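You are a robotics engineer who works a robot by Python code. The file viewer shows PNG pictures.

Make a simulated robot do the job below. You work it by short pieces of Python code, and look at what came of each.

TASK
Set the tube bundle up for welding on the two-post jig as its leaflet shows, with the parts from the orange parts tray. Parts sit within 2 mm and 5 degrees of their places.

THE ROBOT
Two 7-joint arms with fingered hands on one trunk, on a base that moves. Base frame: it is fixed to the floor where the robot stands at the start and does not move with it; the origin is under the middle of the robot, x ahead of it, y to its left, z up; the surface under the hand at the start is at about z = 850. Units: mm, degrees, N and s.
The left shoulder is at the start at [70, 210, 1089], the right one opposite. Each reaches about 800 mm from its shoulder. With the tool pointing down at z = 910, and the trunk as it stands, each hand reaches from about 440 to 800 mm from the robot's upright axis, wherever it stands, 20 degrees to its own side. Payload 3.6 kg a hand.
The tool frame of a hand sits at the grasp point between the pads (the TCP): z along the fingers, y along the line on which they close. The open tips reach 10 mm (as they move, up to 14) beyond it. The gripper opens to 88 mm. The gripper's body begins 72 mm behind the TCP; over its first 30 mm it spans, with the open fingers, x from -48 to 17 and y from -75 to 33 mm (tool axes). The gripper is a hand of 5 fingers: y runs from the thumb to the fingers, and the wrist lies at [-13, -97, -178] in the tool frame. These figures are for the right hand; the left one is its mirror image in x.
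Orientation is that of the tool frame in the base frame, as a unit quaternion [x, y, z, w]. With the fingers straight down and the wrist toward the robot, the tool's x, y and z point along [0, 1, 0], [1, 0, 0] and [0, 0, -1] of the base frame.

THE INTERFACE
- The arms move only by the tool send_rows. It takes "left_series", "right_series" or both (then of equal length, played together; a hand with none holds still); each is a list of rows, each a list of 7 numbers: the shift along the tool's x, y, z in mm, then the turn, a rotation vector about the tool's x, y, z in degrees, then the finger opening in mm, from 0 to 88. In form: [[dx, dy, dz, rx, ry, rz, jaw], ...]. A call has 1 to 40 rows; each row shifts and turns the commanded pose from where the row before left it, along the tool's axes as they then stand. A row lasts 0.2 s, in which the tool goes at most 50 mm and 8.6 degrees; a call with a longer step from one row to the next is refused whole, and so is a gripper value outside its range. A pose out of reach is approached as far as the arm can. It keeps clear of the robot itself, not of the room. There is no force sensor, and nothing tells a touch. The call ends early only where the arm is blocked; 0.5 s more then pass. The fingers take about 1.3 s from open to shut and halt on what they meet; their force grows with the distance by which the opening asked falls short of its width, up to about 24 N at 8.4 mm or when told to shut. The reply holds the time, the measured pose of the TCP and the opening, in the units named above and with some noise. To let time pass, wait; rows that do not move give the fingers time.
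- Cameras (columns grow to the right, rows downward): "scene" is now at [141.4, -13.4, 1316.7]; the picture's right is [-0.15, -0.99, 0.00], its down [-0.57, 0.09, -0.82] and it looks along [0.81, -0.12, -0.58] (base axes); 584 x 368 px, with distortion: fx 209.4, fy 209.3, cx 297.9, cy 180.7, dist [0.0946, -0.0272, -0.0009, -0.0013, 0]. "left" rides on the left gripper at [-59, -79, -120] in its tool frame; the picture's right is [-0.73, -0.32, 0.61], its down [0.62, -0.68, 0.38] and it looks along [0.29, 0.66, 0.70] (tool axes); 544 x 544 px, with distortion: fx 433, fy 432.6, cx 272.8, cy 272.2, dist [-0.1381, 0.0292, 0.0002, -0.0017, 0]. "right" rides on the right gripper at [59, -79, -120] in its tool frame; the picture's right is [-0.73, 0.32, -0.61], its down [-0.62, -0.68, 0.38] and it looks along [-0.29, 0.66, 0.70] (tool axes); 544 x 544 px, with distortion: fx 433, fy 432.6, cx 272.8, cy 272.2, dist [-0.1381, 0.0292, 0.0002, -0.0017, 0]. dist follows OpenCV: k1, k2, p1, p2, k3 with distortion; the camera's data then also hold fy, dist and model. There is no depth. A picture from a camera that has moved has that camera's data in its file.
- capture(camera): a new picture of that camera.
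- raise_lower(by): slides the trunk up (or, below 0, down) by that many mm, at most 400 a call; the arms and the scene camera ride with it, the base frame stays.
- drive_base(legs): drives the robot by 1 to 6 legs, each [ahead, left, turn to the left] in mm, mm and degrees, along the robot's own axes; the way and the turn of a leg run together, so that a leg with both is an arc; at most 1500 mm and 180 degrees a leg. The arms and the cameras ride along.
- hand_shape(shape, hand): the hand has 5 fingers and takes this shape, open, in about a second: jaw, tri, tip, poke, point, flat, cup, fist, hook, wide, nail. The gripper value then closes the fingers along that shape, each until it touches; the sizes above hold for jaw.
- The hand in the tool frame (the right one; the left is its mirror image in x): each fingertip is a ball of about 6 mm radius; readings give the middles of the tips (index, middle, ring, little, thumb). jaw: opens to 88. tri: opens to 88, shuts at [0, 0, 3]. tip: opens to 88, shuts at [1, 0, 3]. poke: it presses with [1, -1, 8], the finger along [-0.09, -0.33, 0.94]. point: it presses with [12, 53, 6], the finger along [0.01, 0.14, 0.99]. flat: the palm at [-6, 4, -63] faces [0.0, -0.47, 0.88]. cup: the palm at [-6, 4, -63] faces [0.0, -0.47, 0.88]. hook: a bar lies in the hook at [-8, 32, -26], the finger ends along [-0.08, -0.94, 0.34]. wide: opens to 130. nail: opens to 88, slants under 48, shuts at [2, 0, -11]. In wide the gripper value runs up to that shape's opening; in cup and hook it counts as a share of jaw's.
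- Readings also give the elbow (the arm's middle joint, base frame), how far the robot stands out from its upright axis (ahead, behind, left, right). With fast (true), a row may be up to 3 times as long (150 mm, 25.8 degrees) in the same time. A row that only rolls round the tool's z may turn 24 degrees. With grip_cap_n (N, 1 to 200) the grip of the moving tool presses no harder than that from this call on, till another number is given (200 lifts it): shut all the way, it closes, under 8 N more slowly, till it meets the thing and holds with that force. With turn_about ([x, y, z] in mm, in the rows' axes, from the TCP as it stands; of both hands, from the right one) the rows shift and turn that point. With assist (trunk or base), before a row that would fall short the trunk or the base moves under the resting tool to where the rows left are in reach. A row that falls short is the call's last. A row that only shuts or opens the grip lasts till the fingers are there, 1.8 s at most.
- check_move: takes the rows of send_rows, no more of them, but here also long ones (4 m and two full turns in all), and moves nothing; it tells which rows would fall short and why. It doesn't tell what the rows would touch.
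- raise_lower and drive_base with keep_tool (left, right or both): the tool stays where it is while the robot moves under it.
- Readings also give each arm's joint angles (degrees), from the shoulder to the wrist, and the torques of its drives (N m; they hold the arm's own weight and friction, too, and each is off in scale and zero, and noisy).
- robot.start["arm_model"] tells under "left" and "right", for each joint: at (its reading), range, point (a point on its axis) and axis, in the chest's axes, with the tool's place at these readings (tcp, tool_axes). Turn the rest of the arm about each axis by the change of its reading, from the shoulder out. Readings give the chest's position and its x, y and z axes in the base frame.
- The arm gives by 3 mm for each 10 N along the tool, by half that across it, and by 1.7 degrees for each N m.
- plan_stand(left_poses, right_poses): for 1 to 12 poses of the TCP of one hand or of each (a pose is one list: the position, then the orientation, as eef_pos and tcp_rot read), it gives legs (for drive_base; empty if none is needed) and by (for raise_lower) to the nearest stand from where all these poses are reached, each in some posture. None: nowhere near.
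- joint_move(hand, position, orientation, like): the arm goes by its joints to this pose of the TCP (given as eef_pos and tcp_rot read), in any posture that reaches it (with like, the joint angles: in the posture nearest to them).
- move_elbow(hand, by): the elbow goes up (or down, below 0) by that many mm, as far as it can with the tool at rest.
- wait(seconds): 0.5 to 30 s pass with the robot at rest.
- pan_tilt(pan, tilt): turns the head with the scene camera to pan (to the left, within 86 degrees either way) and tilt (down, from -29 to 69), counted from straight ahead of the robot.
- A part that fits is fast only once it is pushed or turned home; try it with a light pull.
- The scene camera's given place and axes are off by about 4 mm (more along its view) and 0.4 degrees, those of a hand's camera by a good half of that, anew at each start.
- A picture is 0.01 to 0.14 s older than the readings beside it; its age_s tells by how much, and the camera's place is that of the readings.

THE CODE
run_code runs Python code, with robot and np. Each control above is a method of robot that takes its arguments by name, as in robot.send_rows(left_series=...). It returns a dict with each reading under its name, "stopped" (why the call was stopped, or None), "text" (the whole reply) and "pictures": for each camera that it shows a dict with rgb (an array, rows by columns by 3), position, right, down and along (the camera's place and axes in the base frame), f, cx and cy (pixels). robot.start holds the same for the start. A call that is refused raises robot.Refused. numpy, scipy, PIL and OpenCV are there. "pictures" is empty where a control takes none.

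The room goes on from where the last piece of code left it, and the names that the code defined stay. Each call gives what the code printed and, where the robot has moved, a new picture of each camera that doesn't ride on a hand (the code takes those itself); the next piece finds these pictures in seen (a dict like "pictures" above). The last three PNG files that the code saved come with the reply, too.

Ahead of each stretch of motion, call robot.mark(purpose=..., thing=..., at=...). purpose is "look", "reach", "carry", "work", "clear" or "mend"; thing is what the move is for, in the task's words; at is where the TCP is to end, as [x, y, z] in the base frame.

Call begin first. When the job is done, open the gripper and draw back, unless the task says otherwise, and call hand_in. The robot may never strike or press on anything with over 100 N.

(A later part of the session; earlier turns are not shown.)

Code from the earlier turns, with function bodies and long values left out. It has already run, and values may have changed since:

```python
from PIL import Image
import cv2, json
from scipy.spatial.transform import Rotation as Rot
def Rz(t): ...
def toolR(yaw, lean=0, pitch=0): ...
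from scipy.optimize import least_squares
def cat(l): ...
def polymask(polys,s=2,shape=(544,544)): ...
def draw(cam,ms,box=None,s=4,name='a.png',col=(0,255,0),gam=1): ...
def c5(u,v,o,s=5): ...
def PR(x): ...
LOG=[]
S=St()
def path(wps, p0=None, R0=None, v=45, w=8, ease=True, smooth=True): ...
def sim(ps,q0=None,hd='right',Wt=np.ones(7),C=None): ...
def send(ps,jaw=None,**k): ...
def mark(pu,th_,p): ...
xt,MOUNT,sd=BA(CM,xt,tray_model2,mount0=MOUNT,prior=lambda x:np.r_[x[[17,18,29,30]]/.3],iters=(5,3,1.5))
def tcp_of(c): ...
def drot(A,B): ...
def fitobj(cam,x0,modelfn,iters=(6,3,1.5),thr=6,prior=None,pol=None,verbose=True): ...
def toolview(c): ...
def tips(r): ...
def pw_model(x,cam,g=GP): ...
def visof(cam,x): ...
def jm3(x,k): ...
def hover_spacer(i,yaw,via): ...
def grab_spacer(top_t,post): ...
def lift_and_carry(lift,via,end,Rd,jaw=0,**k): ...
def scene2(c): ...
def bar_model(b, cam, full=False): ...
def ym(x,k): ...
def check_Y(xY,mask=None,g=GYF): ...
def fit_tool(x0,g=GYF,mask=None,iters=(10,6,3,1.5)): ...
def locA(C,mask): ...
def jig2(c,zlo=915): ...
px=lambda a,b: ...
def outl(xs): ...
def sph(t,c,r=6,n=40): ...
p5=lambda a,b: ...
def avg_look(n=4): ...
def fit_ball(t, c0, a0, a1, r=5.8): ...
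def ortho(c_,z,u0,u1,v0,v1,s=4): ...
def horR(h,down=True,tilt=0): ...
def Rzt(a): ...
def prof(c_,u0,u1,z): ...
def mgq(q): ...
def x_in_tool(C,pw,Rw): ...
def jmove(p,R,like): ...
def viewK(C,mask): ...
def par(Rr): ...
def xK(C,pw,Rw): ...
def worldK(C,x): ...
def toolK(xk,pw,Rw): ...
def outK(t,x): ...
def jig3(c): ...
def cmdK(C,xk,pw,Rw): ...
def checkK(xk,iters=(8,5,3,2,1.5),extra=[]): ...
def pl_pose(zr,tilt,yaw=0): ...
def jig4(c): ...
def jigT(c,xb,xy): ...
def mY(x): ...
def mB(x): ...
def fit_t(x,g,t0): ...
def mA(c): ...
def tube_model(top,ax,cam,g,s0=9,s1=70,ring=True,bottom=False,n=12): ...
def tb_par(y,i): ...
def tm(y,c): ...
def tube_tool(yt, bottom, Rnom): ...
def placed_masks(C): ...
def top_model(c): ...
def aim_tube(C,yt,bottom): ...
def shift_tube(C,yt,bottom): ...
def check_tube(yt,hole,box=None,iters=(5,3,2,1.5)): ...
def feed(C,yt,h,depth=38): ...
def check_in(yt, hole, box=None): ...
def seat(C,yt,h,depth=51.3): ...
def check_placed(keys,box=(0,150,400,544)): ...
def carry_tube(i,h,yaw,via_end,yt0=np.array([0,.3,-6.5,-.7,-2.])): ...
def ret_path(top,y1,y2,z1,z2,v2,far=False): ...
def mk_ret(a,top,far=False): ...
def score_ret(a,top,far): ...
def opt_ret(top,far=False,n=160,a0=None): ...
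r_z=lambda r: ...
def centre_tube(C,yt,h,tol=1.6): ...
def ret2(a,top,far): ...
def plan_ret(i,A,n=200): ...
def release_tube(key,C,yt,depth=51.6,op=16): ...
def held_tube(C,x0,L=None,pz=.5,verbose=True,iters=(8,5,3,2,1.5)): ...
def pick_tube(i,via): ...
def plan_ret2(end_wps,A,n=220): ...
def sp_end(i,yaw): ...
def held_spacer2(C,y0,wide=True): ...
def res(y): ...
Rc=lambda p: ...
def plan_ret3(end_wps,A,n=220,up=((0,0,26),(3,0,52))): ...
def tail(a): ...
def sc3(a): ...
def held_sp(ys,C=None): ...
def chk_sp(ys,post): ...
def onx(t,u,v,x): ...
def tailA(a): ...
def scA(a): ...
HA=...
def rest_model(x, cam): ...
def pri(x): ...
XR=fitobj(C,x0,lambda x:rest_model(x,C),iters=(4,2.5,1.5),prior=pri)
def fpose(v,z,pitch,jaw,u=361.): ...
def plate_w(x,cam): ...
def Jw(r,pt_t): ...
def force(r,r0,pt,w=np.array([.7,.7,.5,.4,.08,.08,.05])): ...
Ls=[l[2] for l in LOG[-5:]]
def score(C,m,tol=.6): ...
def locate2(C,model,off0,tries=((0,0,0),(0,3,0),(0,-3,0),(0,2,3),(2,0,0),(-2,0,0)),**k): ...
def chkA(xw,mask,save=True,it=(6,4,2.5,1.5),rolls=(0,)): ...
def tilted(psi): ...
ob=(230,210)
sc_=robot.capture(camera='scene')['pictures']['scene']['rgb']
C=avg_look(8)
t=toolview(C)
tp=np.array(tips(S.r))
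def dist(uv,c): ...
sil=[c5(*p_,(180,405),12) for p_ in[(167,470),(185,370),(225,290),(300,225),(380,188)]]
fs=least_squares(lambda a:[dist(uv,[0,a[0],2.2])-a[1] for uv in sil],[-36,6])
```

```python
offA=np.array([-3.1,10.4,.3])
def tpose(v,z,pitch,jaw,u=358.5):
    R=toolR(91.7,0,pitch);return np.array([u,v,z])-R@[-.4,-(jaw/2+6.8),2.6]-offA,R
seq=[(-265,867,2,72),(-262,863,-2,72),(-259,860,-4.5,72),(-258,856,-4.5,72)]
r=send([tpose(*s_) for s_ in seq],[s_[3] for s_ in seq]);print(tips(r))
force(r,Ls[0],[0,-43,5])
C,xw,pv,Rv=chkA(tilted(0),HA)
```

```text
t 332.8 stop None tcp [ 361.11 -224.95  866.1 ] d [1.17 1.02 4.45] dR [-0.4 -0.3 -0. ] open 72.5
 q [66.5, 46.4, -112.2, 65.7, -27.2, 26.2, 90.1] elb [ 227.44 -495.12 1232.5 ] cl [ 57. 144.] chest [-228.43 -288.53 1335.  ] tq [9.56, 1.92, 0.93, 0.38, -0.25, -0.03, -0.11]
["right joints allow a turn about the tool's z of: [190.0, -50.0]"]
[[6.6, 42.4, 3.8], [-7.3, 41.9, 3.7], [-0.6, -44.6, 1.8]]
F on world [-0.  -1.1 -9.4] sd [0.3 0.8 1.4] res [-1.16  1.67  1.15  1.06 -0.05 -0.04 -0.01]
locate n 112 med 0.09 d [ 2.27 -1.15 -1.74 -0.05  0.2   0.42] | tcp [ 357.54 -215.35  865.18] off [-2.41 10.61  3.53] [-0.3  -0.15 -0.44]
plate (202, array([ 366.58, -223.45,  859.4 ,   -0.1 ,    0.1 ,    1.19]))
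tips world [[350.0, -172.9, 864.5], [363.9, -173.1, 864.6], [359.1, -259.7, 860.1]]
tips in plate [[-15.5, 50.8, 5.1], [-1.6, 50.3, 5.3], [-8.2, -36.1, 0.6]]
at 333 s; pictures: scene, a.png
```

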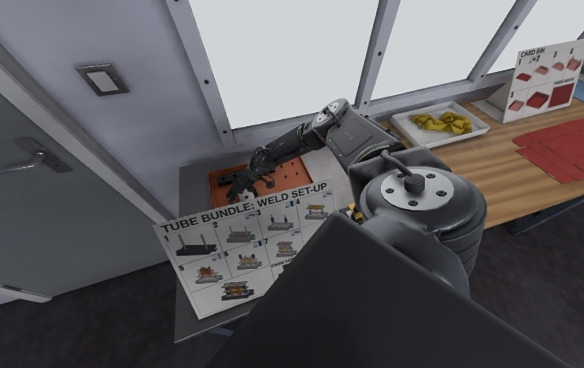

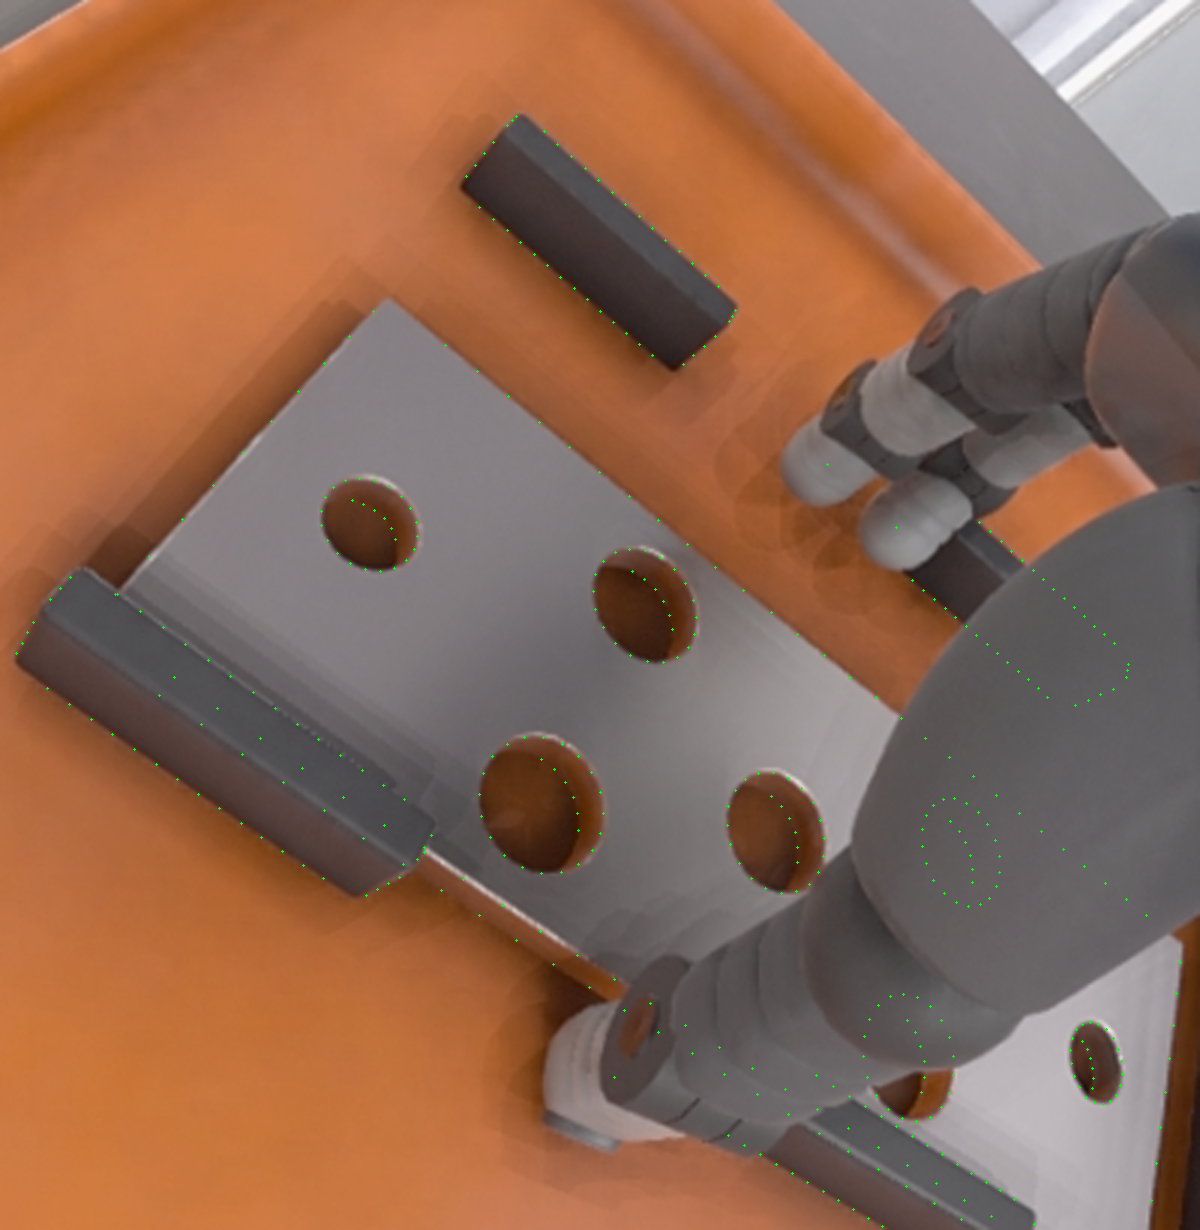

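```python
offA=np.array([-2.4,10.2,.3])
seq=[(-256,858.4,-3.6,72),(-253,858.5,-3.1,72),(-250.5,858.2,-3.1,72),(-250.5,857.3,-3.1,72)]
r=send([tpose(*s_,u=360) for s_ in seq],72);print(tips(r))
r=send([(S.p,S.R)],0,grip_cap_n=8);print(tips(r))
force(r,Ls[0],[0,-43,5])
C,xw,pv,Rv=chkA(tilted(0)+[0,4,0,0,0,0],HA)
```

```text
t 334.3 stop None tcp [ 361.4  -220.74  862.5 ] d [ 0.66 -2.6   0.59] dR [-0.5 -0.  -0.2] open 74.7
 q [68.1, 44.6, -114.6, 65.0, -28.0, 25.8, 92.9] elb [ 228.09 -486.62 1236.1 ] cl [ 60. 144.] chest [-228.67 -290.82 1334.5 ] tq [13.21, -0.08, 2.2, 1.23, 0.27, -0.07, 0.03]
["right joints allow a turn about the tool's z of: [190.0, -40.0]"]
[[6.6, 42.4, 3.8], [-7.3, 41.9, 3.7], [-0.1, -46.6, 2.3]]
t 336.9 stop None tcp [ 359.84 -217.32  864.1 ] d [-0.89  0.81  2.19] dR [-0.3  0.  -0.2] open 48.1
 q [67.9, 44.7, -114.3, 65.0, -27.9, 25.7, 92.6] elb [ 227.72 -487.22 1232.  ] cl [ 60. 145.] chest [-227.13 -287.15 1334.1 ] tq [12.21, 2.05, 1.84, 0.69, 0.01, 0.0, -0.01]
["right joints allow a turn about the tool's z of: [190.0, -40.0]"]
[[8.6, 17.0, 3.9], [-7.2, 16.9, 2.8], [-0.1, -46.6, 2.3]]
F on world [-0.2 -0.8 -4.4] sd [0.3 0.8 1.4] res [-0.72  1.87  0.61  1.09 -0.03 -0.09  0.04]
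locate n 99 med 0.11 d [ 0.54 -1.57 -0.67 -0.16  0.23  0.42] | tcp [ 358.06 -207.39  863.78] off [-2.68 10.75  1.87] [ 0.02  0.18 -0.55]
plate (174, array([ 366.92, -221.1 ,  859.29,   -0.05,    0.17,    1.17]))
tips world [[349.1, -190.4, 860.8], [364.9, -190.2, 861.9], [359.1, -253.8, 858.9]]
tips in plate [[-17.2, 31.1, 1.5], [-1.4, 30.9, 2.6], [-8.5, -32.5, -0.4]]
at 337 s; pictures: scene, a.png
```

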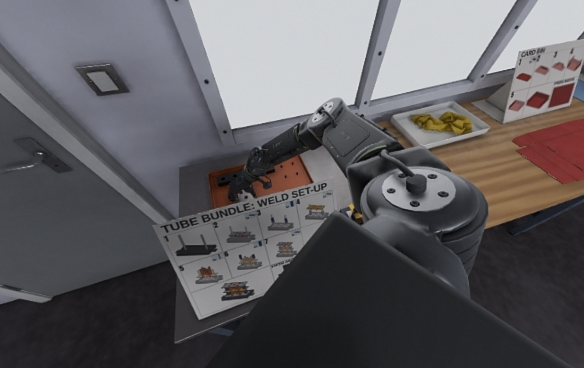

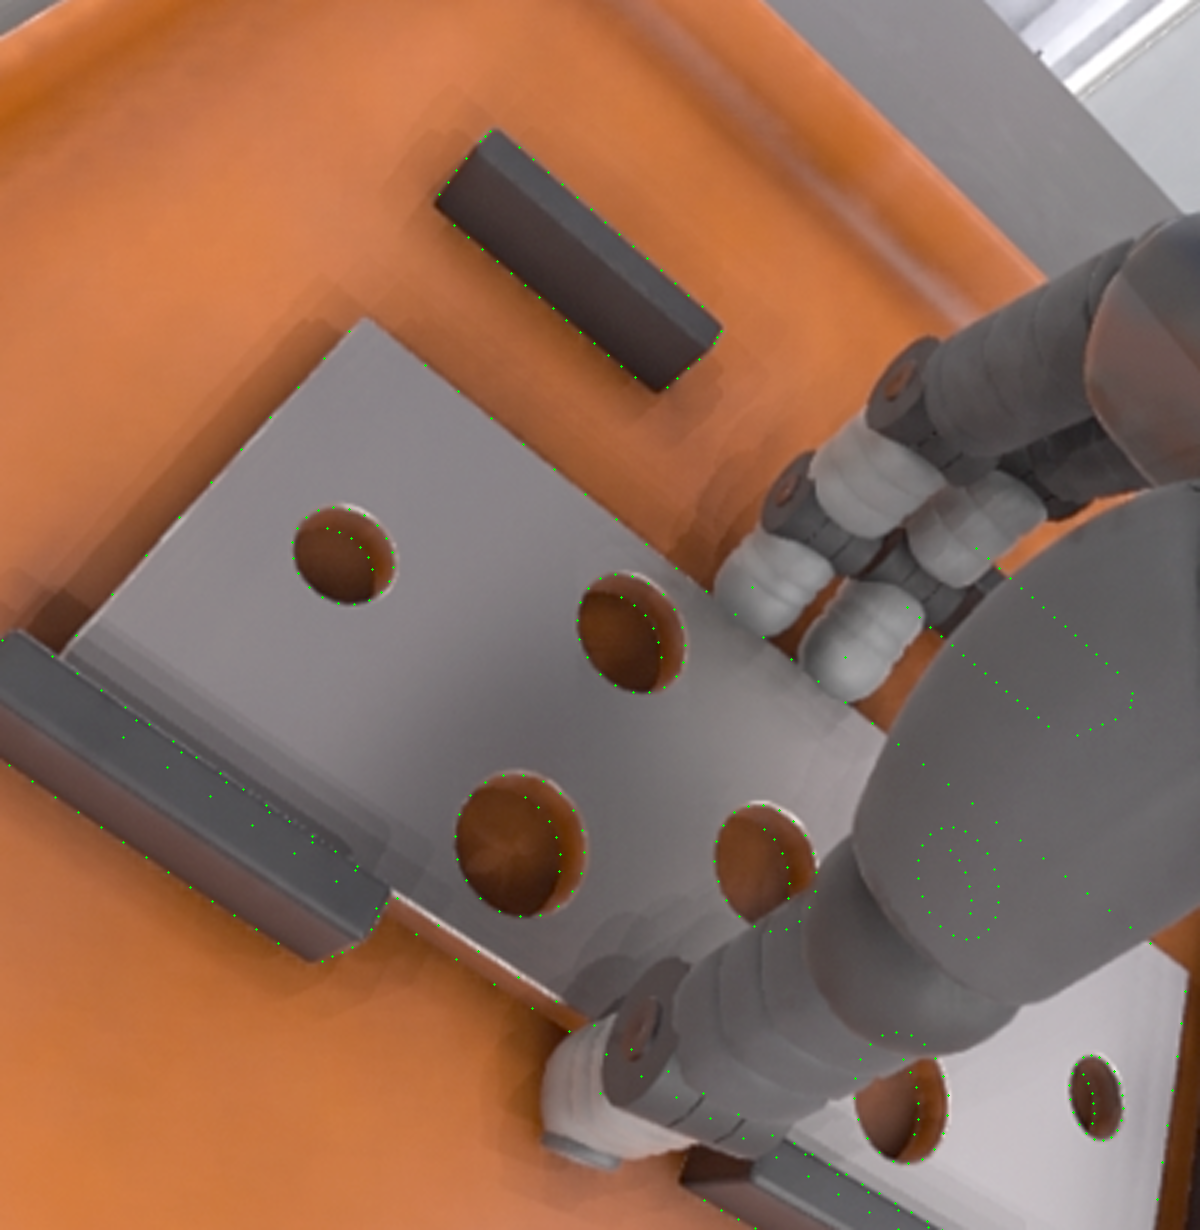

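```python
r=send([(S.p,S.R)],0,grip_cap_n=8);print(tips(r))
force(r,Ls[0],[0,-43,5])
C,xw,pv,Rv=chkA(xw,HA)
```

```text
t 337.6 stop None tcp [ 359.96 -217.95  864.2 ] d [-0.77  0.19  2.29] dR [-0.3  0.  -0.2] open 48.2
 q [67.9, 44.7, -114.3, 65.0, -27.9, 25.8, 92.6] elb [ 227.72 -487.22 1232.  ] cl [ 60. 145.] chest [-227.3  -287.66 1334.1 ] tq [11.46, 1.44, 1.84, 0.51, 0.05, 0.02, -0.02]
["right joints allow a turn about the tool's z of: [190.0, -40.0]"]
[[8.8, 16.7, 3.4], [-7.1, 16.2, 3.7], [-0.1, -46.6, 2.3]]
F on world [-0.3 -0.1 -5.7] sd [0.3 0.8 1.4] res [-1.01  1.66  0.77  0.73 -0.   -0.07  0.02]
locate n 97 med 0.1 d [ 0.78 -0.68 -1.4  -0.03  0.09  0.35] | tcp [ 358.16 -208.25  863.93] off [-2.58  9.88  2.02] [-0.07  0.15 -0.52]
plate (176, array([ 366.92, -221.77,  859.27,   -0.05,    0.11,    1.31]))
tips world [[349.0, -191.6, 861.4], [364.9, -191.7, 861.1], [359.2, -254.7, 859.2]]
tips in plate [[-17.2, 30.6, 2.2], [-1.3, 30.1, 1.8], [-8.5, -32.7, -0.1]]
at 338 s; pictures: scene, a.png
```

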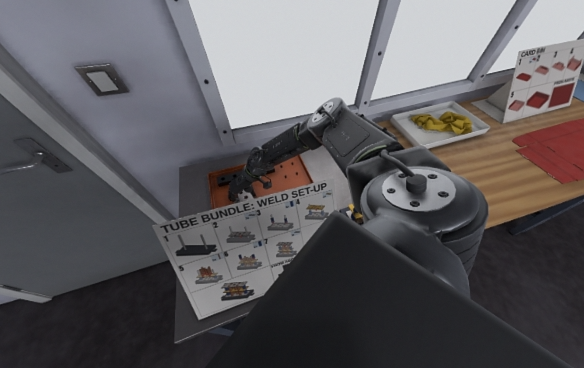

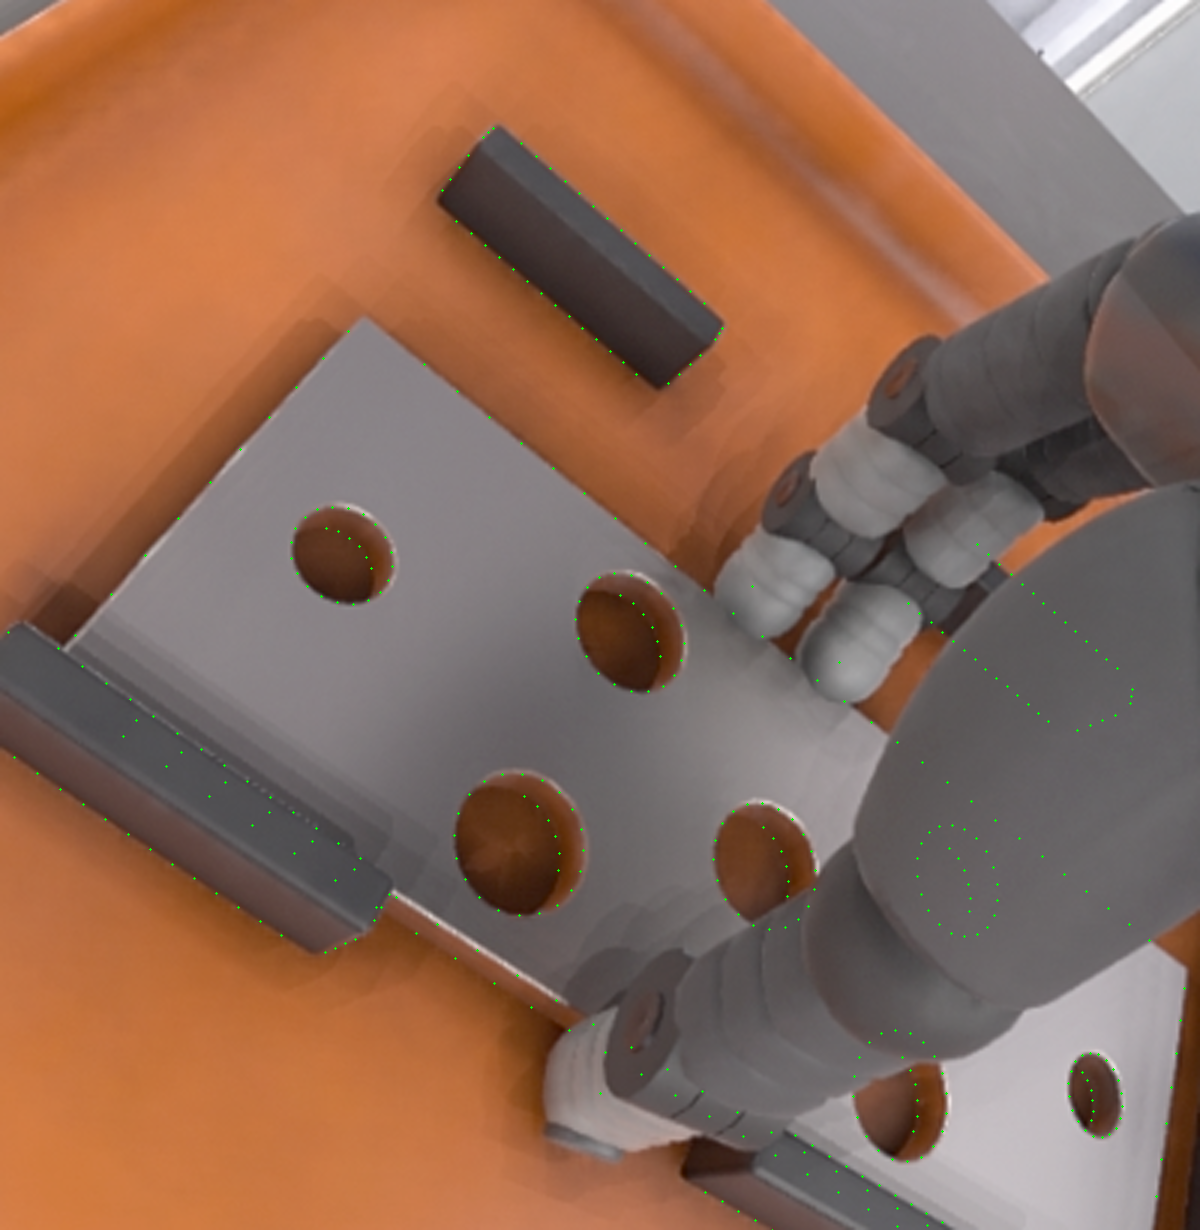

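```python
offN=pv-S.p;piv=np.array([360,-194.8,853.4])-offN
ax_=np.array([-np.cos(np.radians(1.5)),-np.sin(np.radians(1.5)),0])
P0,R0_=S.p.copy(),S.R.copy()
def rotp(a,d=(0,0,0)):
    Q=Rot.from_rotvec(ax_*np.radians(a)).as_matrix();return piv+Q@(P0-piv)+d,Q@R0_
def tiltedR(psi,vf=-194.7):
    a=np.radians(psi);return np.array([366.9,vf-27.05*np.cos(a)+6*np.sin(a),853.4+27.05*np.sin(a)+6*np.cos(a),-psi,0,1.3])
print(rotp(7)[0]-P0,(rotp(7)[1]@[0,-46,2]+rotp(7)[0])-(R0_@[0,-46,2]+P0))
mark('work','steel plate (top tube sheet): lift its edge',rotp(18)[0])
r=send([rotp(a) for a in (1.5,3.5,6,8)],0);print(tips(r))
tilted=tiltedR
C,xw,pv,Rv=chkA(tiltedR(8),HA,rolls=(0,4))
```

```text
[-0.04  1.38  1.55] [-0.03  1.18  7.17]
t 338.9 stop None tcp [ 360.5  -215.78  863.8 ] d [-0.2   0.76  0.13] dR [ 0.7 -0.2 -0.1] open 48.4
 q [75.6, 40.3, -126.0, 66.0, -32.3, 23.6, 104.2] elb [ 240.92 -458.82 1251.4 ] cl [ 76. 139.] chest [-227.39 -287.45 1334.1 ] tq [13.42, 0.37, 1.3, 0.43, -0.01, -0.03, 0.04]
["right joints allow a turn about the tool's z of: [20.0, -40.0]"]
[[7.2, 15.5, 4.0], [-7.1, 16.2, 3.7], [-0.1, -46.6, 2.3]]
locate n 99 med 0.18 d [-0.82  0.68 -0.52  0.5   0.48  0.61] | tcp [ 357.88 -205.91  864.49] off [-2.81 10.63  0.82] [ 1.43  0.12 -0.36]
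plate (224, array([ 366.83, -220.4 ,  861.36,   -5.3 ,    0.18,    1.12]))
tips world [[350.3, -190.9, 859.6], [364.6, -189.8, 859.8], [359.1, -252.5, 865.0]]
tips in plate [[-15.9, 29.9, 0.9], [-1.6, 30.7, 1.3], [-8.4, -32.2, 0.7]]
at 339 s; pictures: scene, a.png
```

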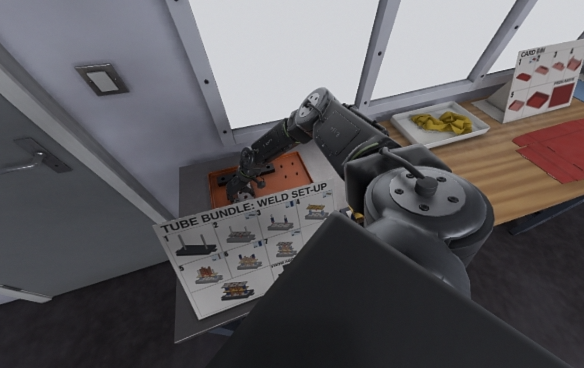

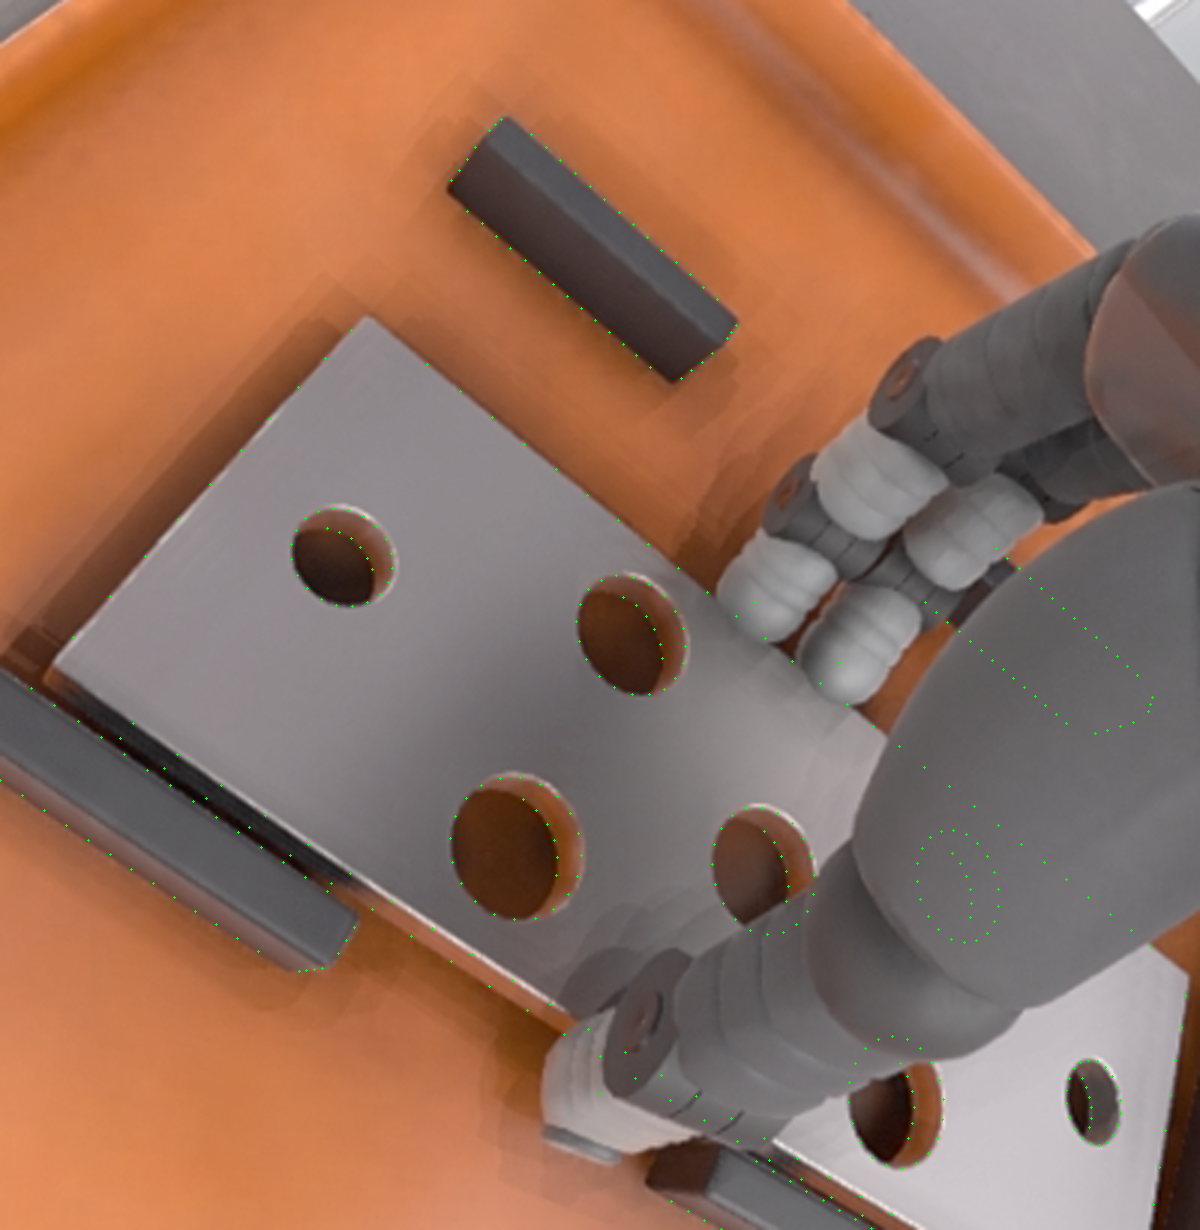

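```python
seq=[(11.5,0,0),(15.5,0,.1),(19.5,0,.3),(22.5,-1,.5),(23.5,-6,.6),(23.5,-12,.6),(23.5,-17.5,.6),(23.5,-20,.6)]
ps=[rotp(a,(0,dv,dz)) for a,dv,dz in seq];o=sim(ps);print(np.min([x[2] for x in o],0),max(x[1] for x in o))
r=send(ps,0);print(tips(r))
C,xw,pv,Rv=chkA(tiltedR(20,-214.5),HA,rolls=(0,16))
```

```text
[ 81.63 132.24] 0.09526268408978322
t 341.0 stop None tcp [ 359.58 -232.31  864.6 ] d [-1.01  0.52 -2.38] dR [-0.   0.1  0.2] open 2.6
 q [81.9, 33.6, -135.1, 65.9, -54.2, 29.6, 132.6] elb [ 239.   -425.06 1277.9 ] cl [ 89. 129.] chest [-227.18 -287.36 1333.7 ] tq [16.55, 1.97, 1.2, -1.33, -0.37, 0.22, -0.01]
["right joints allow a turn about the tool's z of: [10.0, -40.0]"]
[[6.5, -6.4, 1.5], [-7.3, -2.8, 4.0], [0.3, -15.4, 0.6]]
locate n 0 med nan d [-0. -0. -0.  0. -0.  0.] | tcp [ 358.2  -222.63  867.28] off [-2.4 10.2  0.3] [0.03 0.24 0.07]
plate (33, array([ 368.74, -239.14,  863.53,   -5.13,   -3.57,   -1.9 ]))
tips world [[351.9, -229.3, 868.1], [365.6, -226.4, 864.5], [358.4, -237.3, 872.1]]
tips in plate [[-16.8, 8.7, 6.5], [-3.5, 12.5, 2.3], [-9.9, 0.7, 9.3]]
at 341 s; pictures: scene, a.png
```

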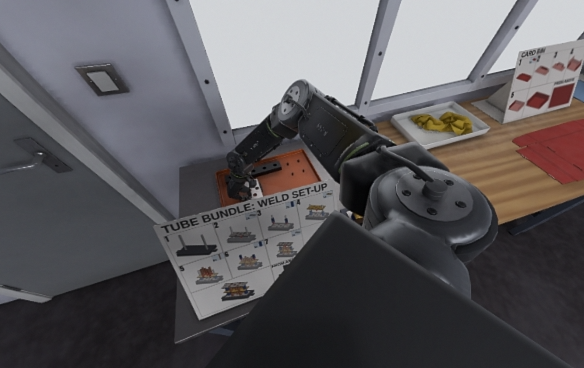

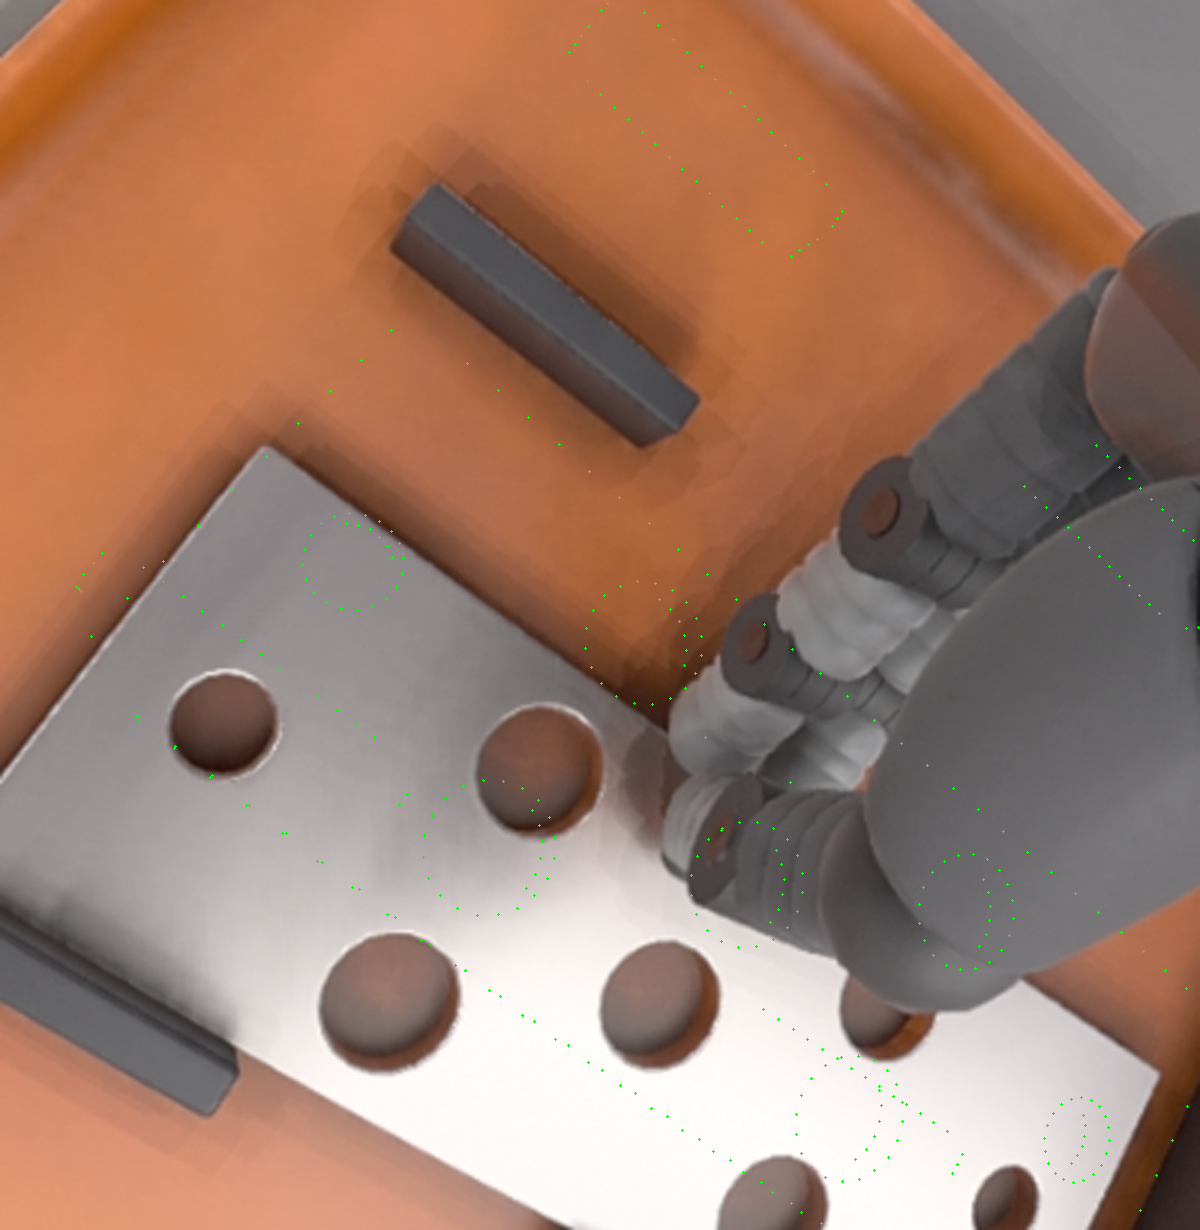

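```python
HB=[(440,800),(446,690),(475,650),(510,605),(560,550),(640,460),(780,350),(1088,420),(1088,1088),(1020,1020),(850,830),(640,905),(455,825)]
offA=np.array([-2.4,43,.3])
C=avg_look(2);C.mask=polymask([HB])
pv,Rv=locate2(C,lambda c:cat([rest_model(XR,c),plate_w(tiltedR(0,-196.4),c)]),offA,tries=[(du,dv,0) for du in(-3,0,3) for dv in(-8,-4,0,4,8)],thr=4,iters=(10,6,4,2,1.5),sign=(5,5,2.5,.2,.2,1.5))
_=draw(C,[rest_model(XR,C),plate_w(tiltedR(0,-196.4),C)],None,2,'a.png',gam=.8)
force(S.r,Ls[0],[0,0,5])
sc_=robot.capture(camera='scene')['pictures']['scene']['rgb']
Image.fromarray(cv2.resize(sc_[130:230,170:340],None,fx=6,fy=6,interpolation=cv2.INTER_CUBIC)).save('b.png')
```

```text
locate n 309 med 0.29 d [-0.67  3.34 -0.67 -0.24  0.24  1.85] | tcp [ 356.79 -189.48  867.05] off [-3.8  43.34  0.07] [ 0.52  0.64 -1.7 ]
F on world [ 2.3 -3.7  1.6] sd [0.4 0.5 1.4] res [ 0.64 -0.23 -0.35  0.47 -0.12 -0.03  0.12]
at 341 s; pictures: a.png, b.png
```

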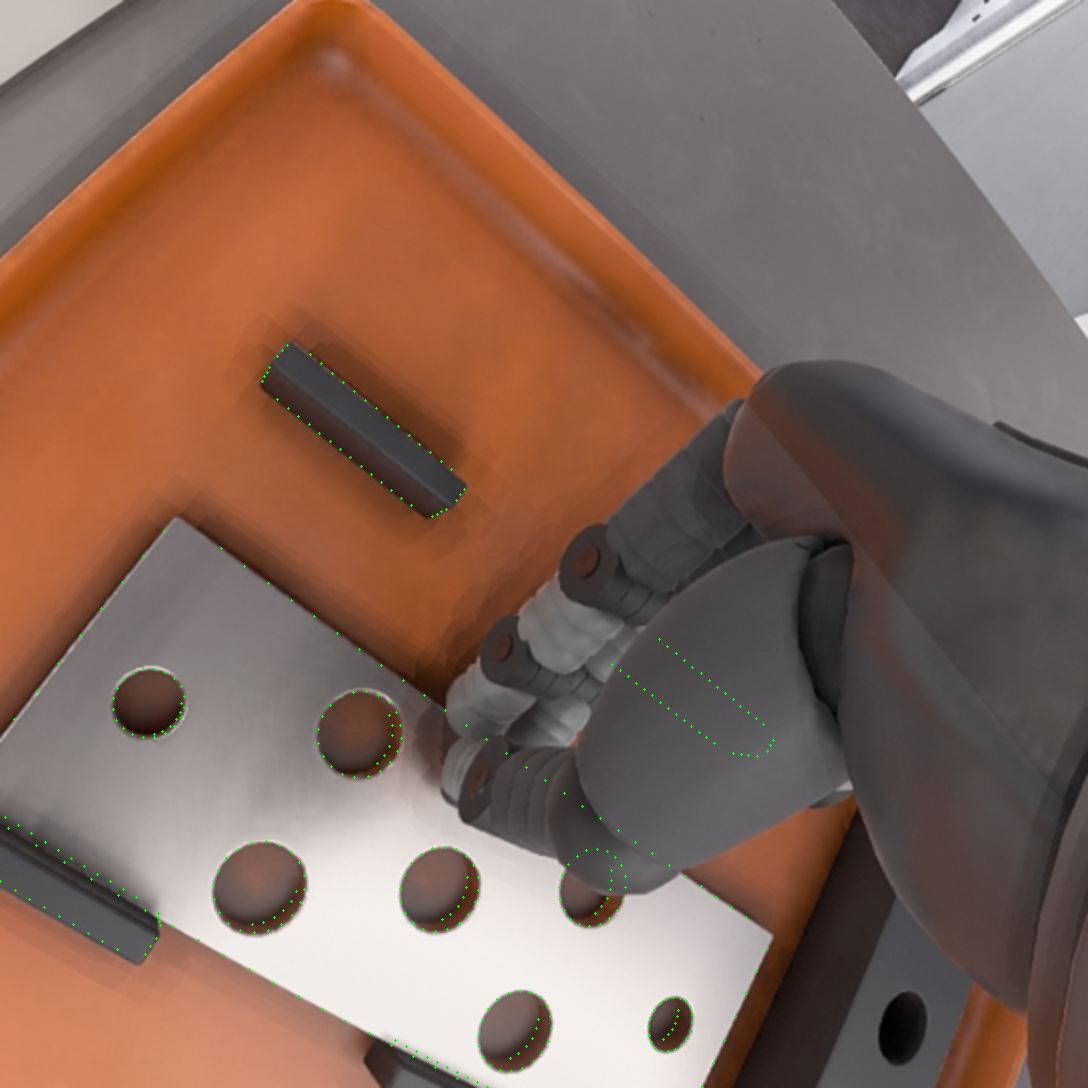

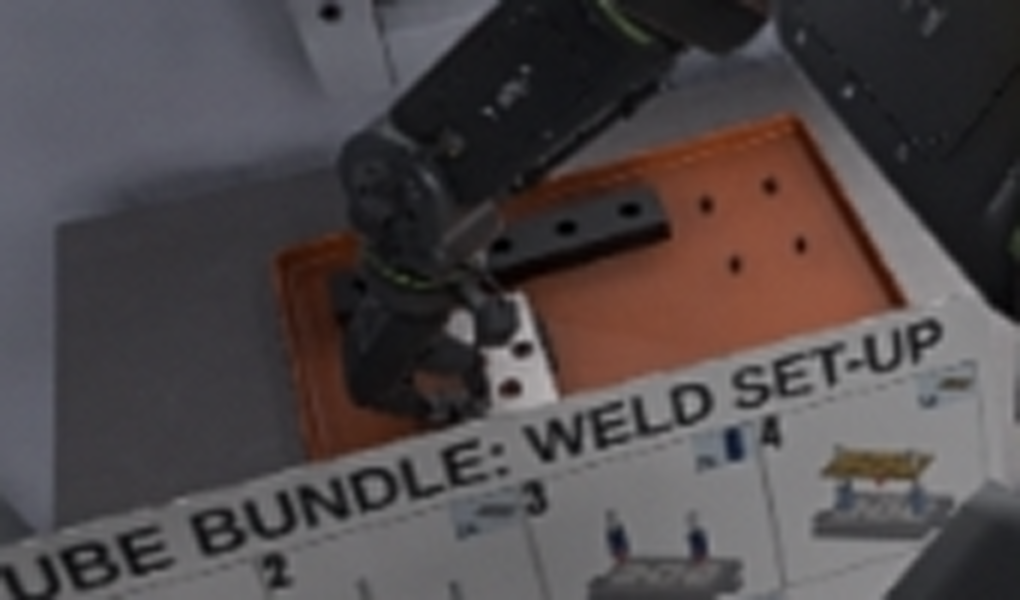

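```python
C=avg_look(6);hm=polymask([HB]);C.mask=hm
offA=pv-S.p
C.R0=Rot.from_rotvec(np.radians([0,0,-1.7])).as_matrix()@C.R0
pv,Rv=locate2(C,lambda c:rest_model(XR,c),offA,thr=4,iters=(6,4,2,1.5),sign=(3,3,2.5,.2,.2,.8))
x0=tiltedR(0,-196.4);C.vis=visof(C,x0)
xw=fitobj(C,x0,lambda y:pw_model(y,C),iters=(5,3,2,1.5))
tp=np.array(tips(S.r))@Rv.T+pv;print('tips world',tp.round(1).tolist());print('tips in plate',((tp-xw[:3])@PR(xw)).round(1).tolist())
_=draw(C,[rest_model(XR,C),pw_model(xw,C),tp],(0,150,400,544),3,'a.png',gam=.8)
_=draw(C,[],(180,280,330,420),7,'b.png',gam=.6)
```

```text
locate n 74 med 0.22 d [-0.81  0.53  1.04  0.34  0.28  0.37] | tcp [ 356.71 -188.81  865.92] off [-3.88 44.01 -1.06] [ 0.55  0.35 -1.84]
fit n 245 / 334 med 0.21 x [ 366.76 -222.83  858.4     0.75   -0.14    1.17] sd [0.02 0.02 0.06 0.18 0.05 0.02]
tips world [[350.2, -195.3, 866.7], [364.0, -192.8, 863.1], [356.4, -203.5, 870.6]]
tips in plate [[-16.0, 27.9, 8.0], [-2.2, 30.1, 4.3], [-9.9, 19.7, 12.0]]
at 341 s; pictures: a.png, b.png
```

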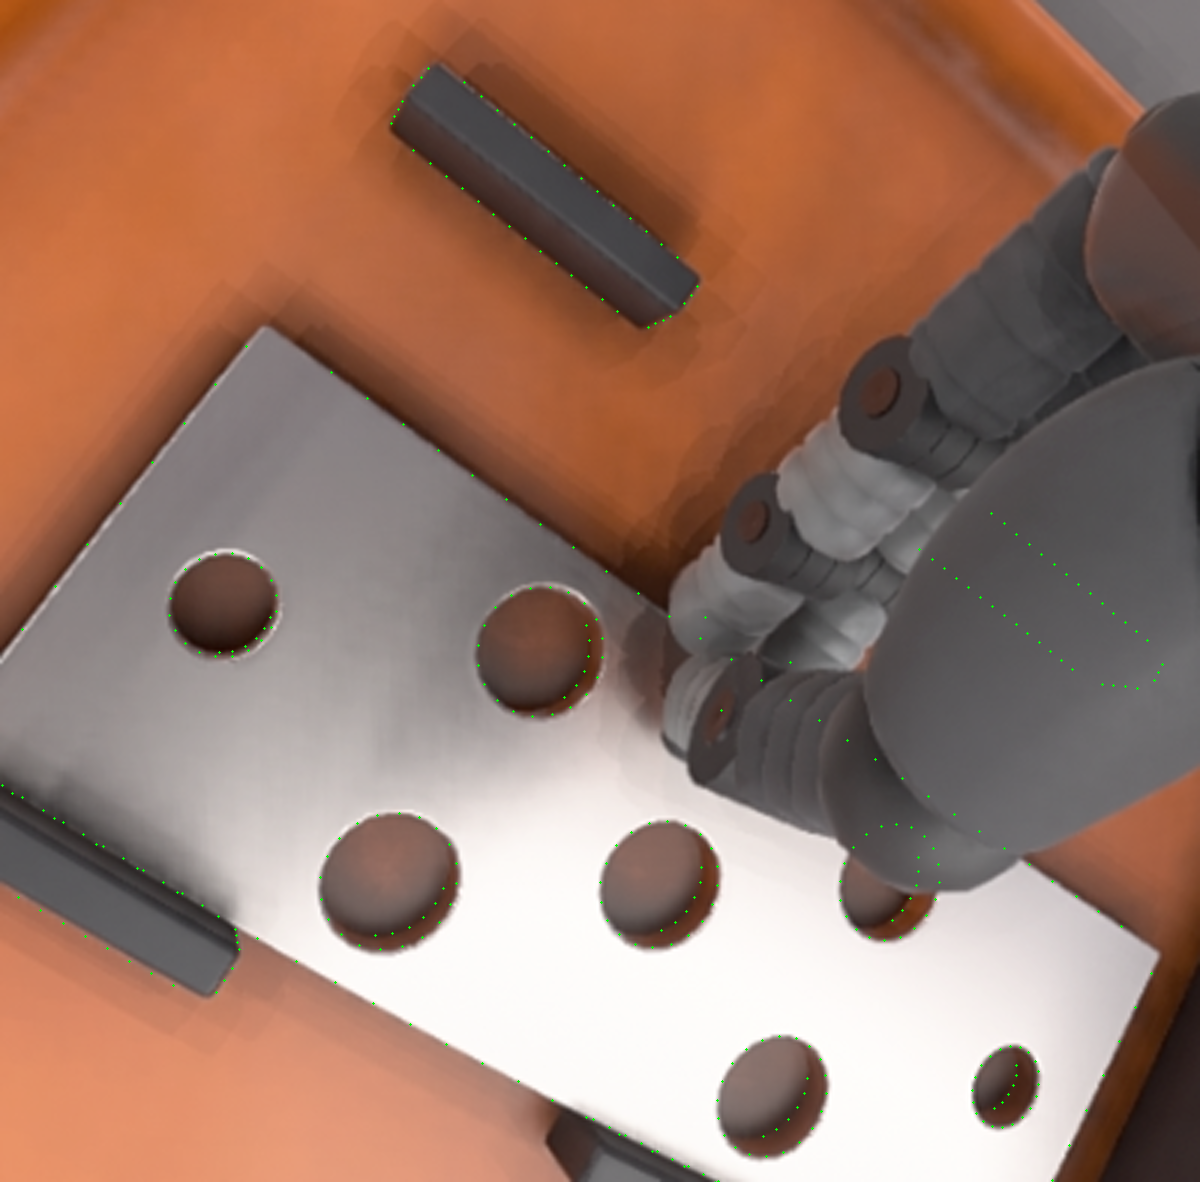

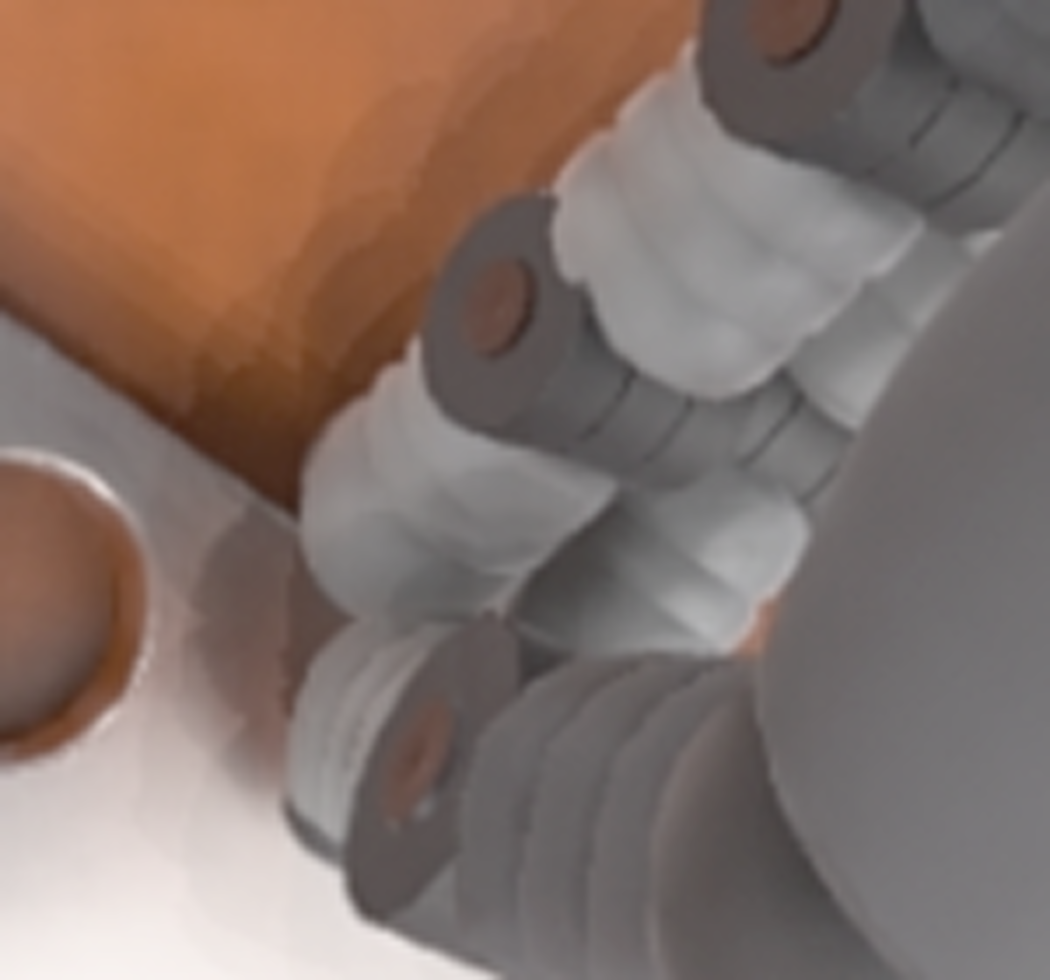

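```python
class TF: pass
TF.pt=pv.copy();TF.pc=S.p+[0,-1.5,0];TF.pt[2]=TF.pc[2]+.3;TF.phi=1.84
def t2c(p,R):
    Q=Rz(np.radians(TF.phi));return TF.pc+Q@(np.array(p,float)-TF.pt),Q@R
def c2t(p,R):
    Q=Rz(np.radians(TF.phi));return TF.pt+Q.T@(np.array(p,float)-TF.pc),Q.T@R
def tpose(v,z,pitch,jaw,u=360.):
    R=toolR(91.25,0,pitch);return t2c(np.array([u,v,z])-R@[-.4,-(jaw/2+6.8),2.5],R)
def loc_tray(C,model,tries=[(0,dv,0) for dv in(0,-3,3,-7,7)]):
    C.adj(MOUNT[6:]);p_,R_=tcp_of(C);pt,Rt=c2t(C.tp,C.tR)
    C.R0=Rz(np.radians(-TF.phi))@C.R0
    return locate2(C,model,pt-C.tp,tries=tries,thr=4,iters=(8,4,2,1.5),sign=(2.5,2.5,2.5,.2,.2,1.))
def upd(pv,Rv,dz=.3):
    TF.phi=-drot(Rv,S.R)[2];TF.pt=pv.copy();TF.pc=S.p.copy();TF.pt[2]=TF.pc[2]+dz;print('tray shift',(TF.pc-TF.pt)[:2]+[-2.1,1.5],'phi',TF.phi)
def chkT(xws,mask,save=True,it=(6,4,2.5,1.5),n=2,tries=[(0,dv,0) for dv in(0,-3,3,-7,7)],hide=False):
    C=avg_look(n);hm=polymask([mask]);C.mask=hm
    pv,Rv=loc_tray(C,lambda c:rest_model(XR,c),tries);best=None
    for x0 in xws:
        C.vis=visof(C,x0)
        x=fitobj(C,x0,lambda y:pw_model(y,C),iters=it,verbose=False);s_=score(C,pw_model(x,C))
        if best is None or s_>best[0]:best=(s_,x)
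    x=best[1];print('plate',best)
    tp=np.array(tips(S.r))@Rv.T+pv;print('tips world',tp.round(1).tolist());print('tips in plate',((tp-x[:3])@PR(x)).round(1).tolist())
    if save:_=draw(C,[rest_model(XR,C),pw_model(x,C),tp],(0,134,410,544),3,'a.png',gam=.7)
    return C,x,pv,Rv
mark('mend','orange parts tray',tpose(-214,862.5,-1,66,379)[0])
wps=[(S.p+[0,2,14],S.R),tpose(-263,880,4,66,378),tpose(-266,872,-1,66,379),tpose(-266,863,-1,66,379)]
ps=path(wps,v=16,w=7);n=len(ps);print(n);o=sim(ps);print(np.min([x[2] for x in o],0),max(x[1] for x in o))
ps2=path([tpose(-211,863,-1,66,379)],*ps[-1],v=14)
r=send(ps+ps2,[20,45]+[66]*(n+len(ps2)-2),grip_cap_n=200);print(tips(r))
TF.pc=TF.pc+[0,48,0]
C,xw,pv,Rv=chkT([tiltedR(0,-196.4)],HA)
```

```text
7
[ 57.23 128.2 ] 0.07047157628800839
t 344.3 stop None tcp [ 381.36 -217.61  865.  ] d [ 0.32 -1.49 -0.89] dR [-0.2 -0.2  0. ] open 66.4
 q [63.9, 42.4, -104.7, 57.4, -39.8, 33.4, 98.2] elb [ 221.82 -475.92 1223.  ] cl [ 56. 163.] chest [-225.57 -290.56 1334.6 ] tq [16.17, 0.0, 3.46, 1.3, 0.65, 0.04, 0.04]
["right joints allow a turn about the tool's z of: [40.0, -30.0]"]
[[7.6, 39.1, 3.0], [-7.2, 39.2, 3.1], [-0.5, -40.2, 1.5]]
locate n 77 med 0.06 d [ 0.64  4.42 -0.26  0.52 -0.29 -0.56] | tcp [ 378.25 -221.26  865.09] off [-2.79 -5.15 -0.81] [-0.01  0.   -1.  ]
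plate (190, array([ 366.72, -223.52,  859.54,   -0.11,   -0.07,    1.08]))
tips world [[369.2, -182.4, 862.8], [384.0, -181.8, 862.7], [380.2, -261.4, 862.9]]
tips in plate [[3.3, 41.0, 3.3], [18.1, 41.4, 3.2], [12.8, -38.1, 3.3]]
at 344 s; pictures: scene, a.png
```

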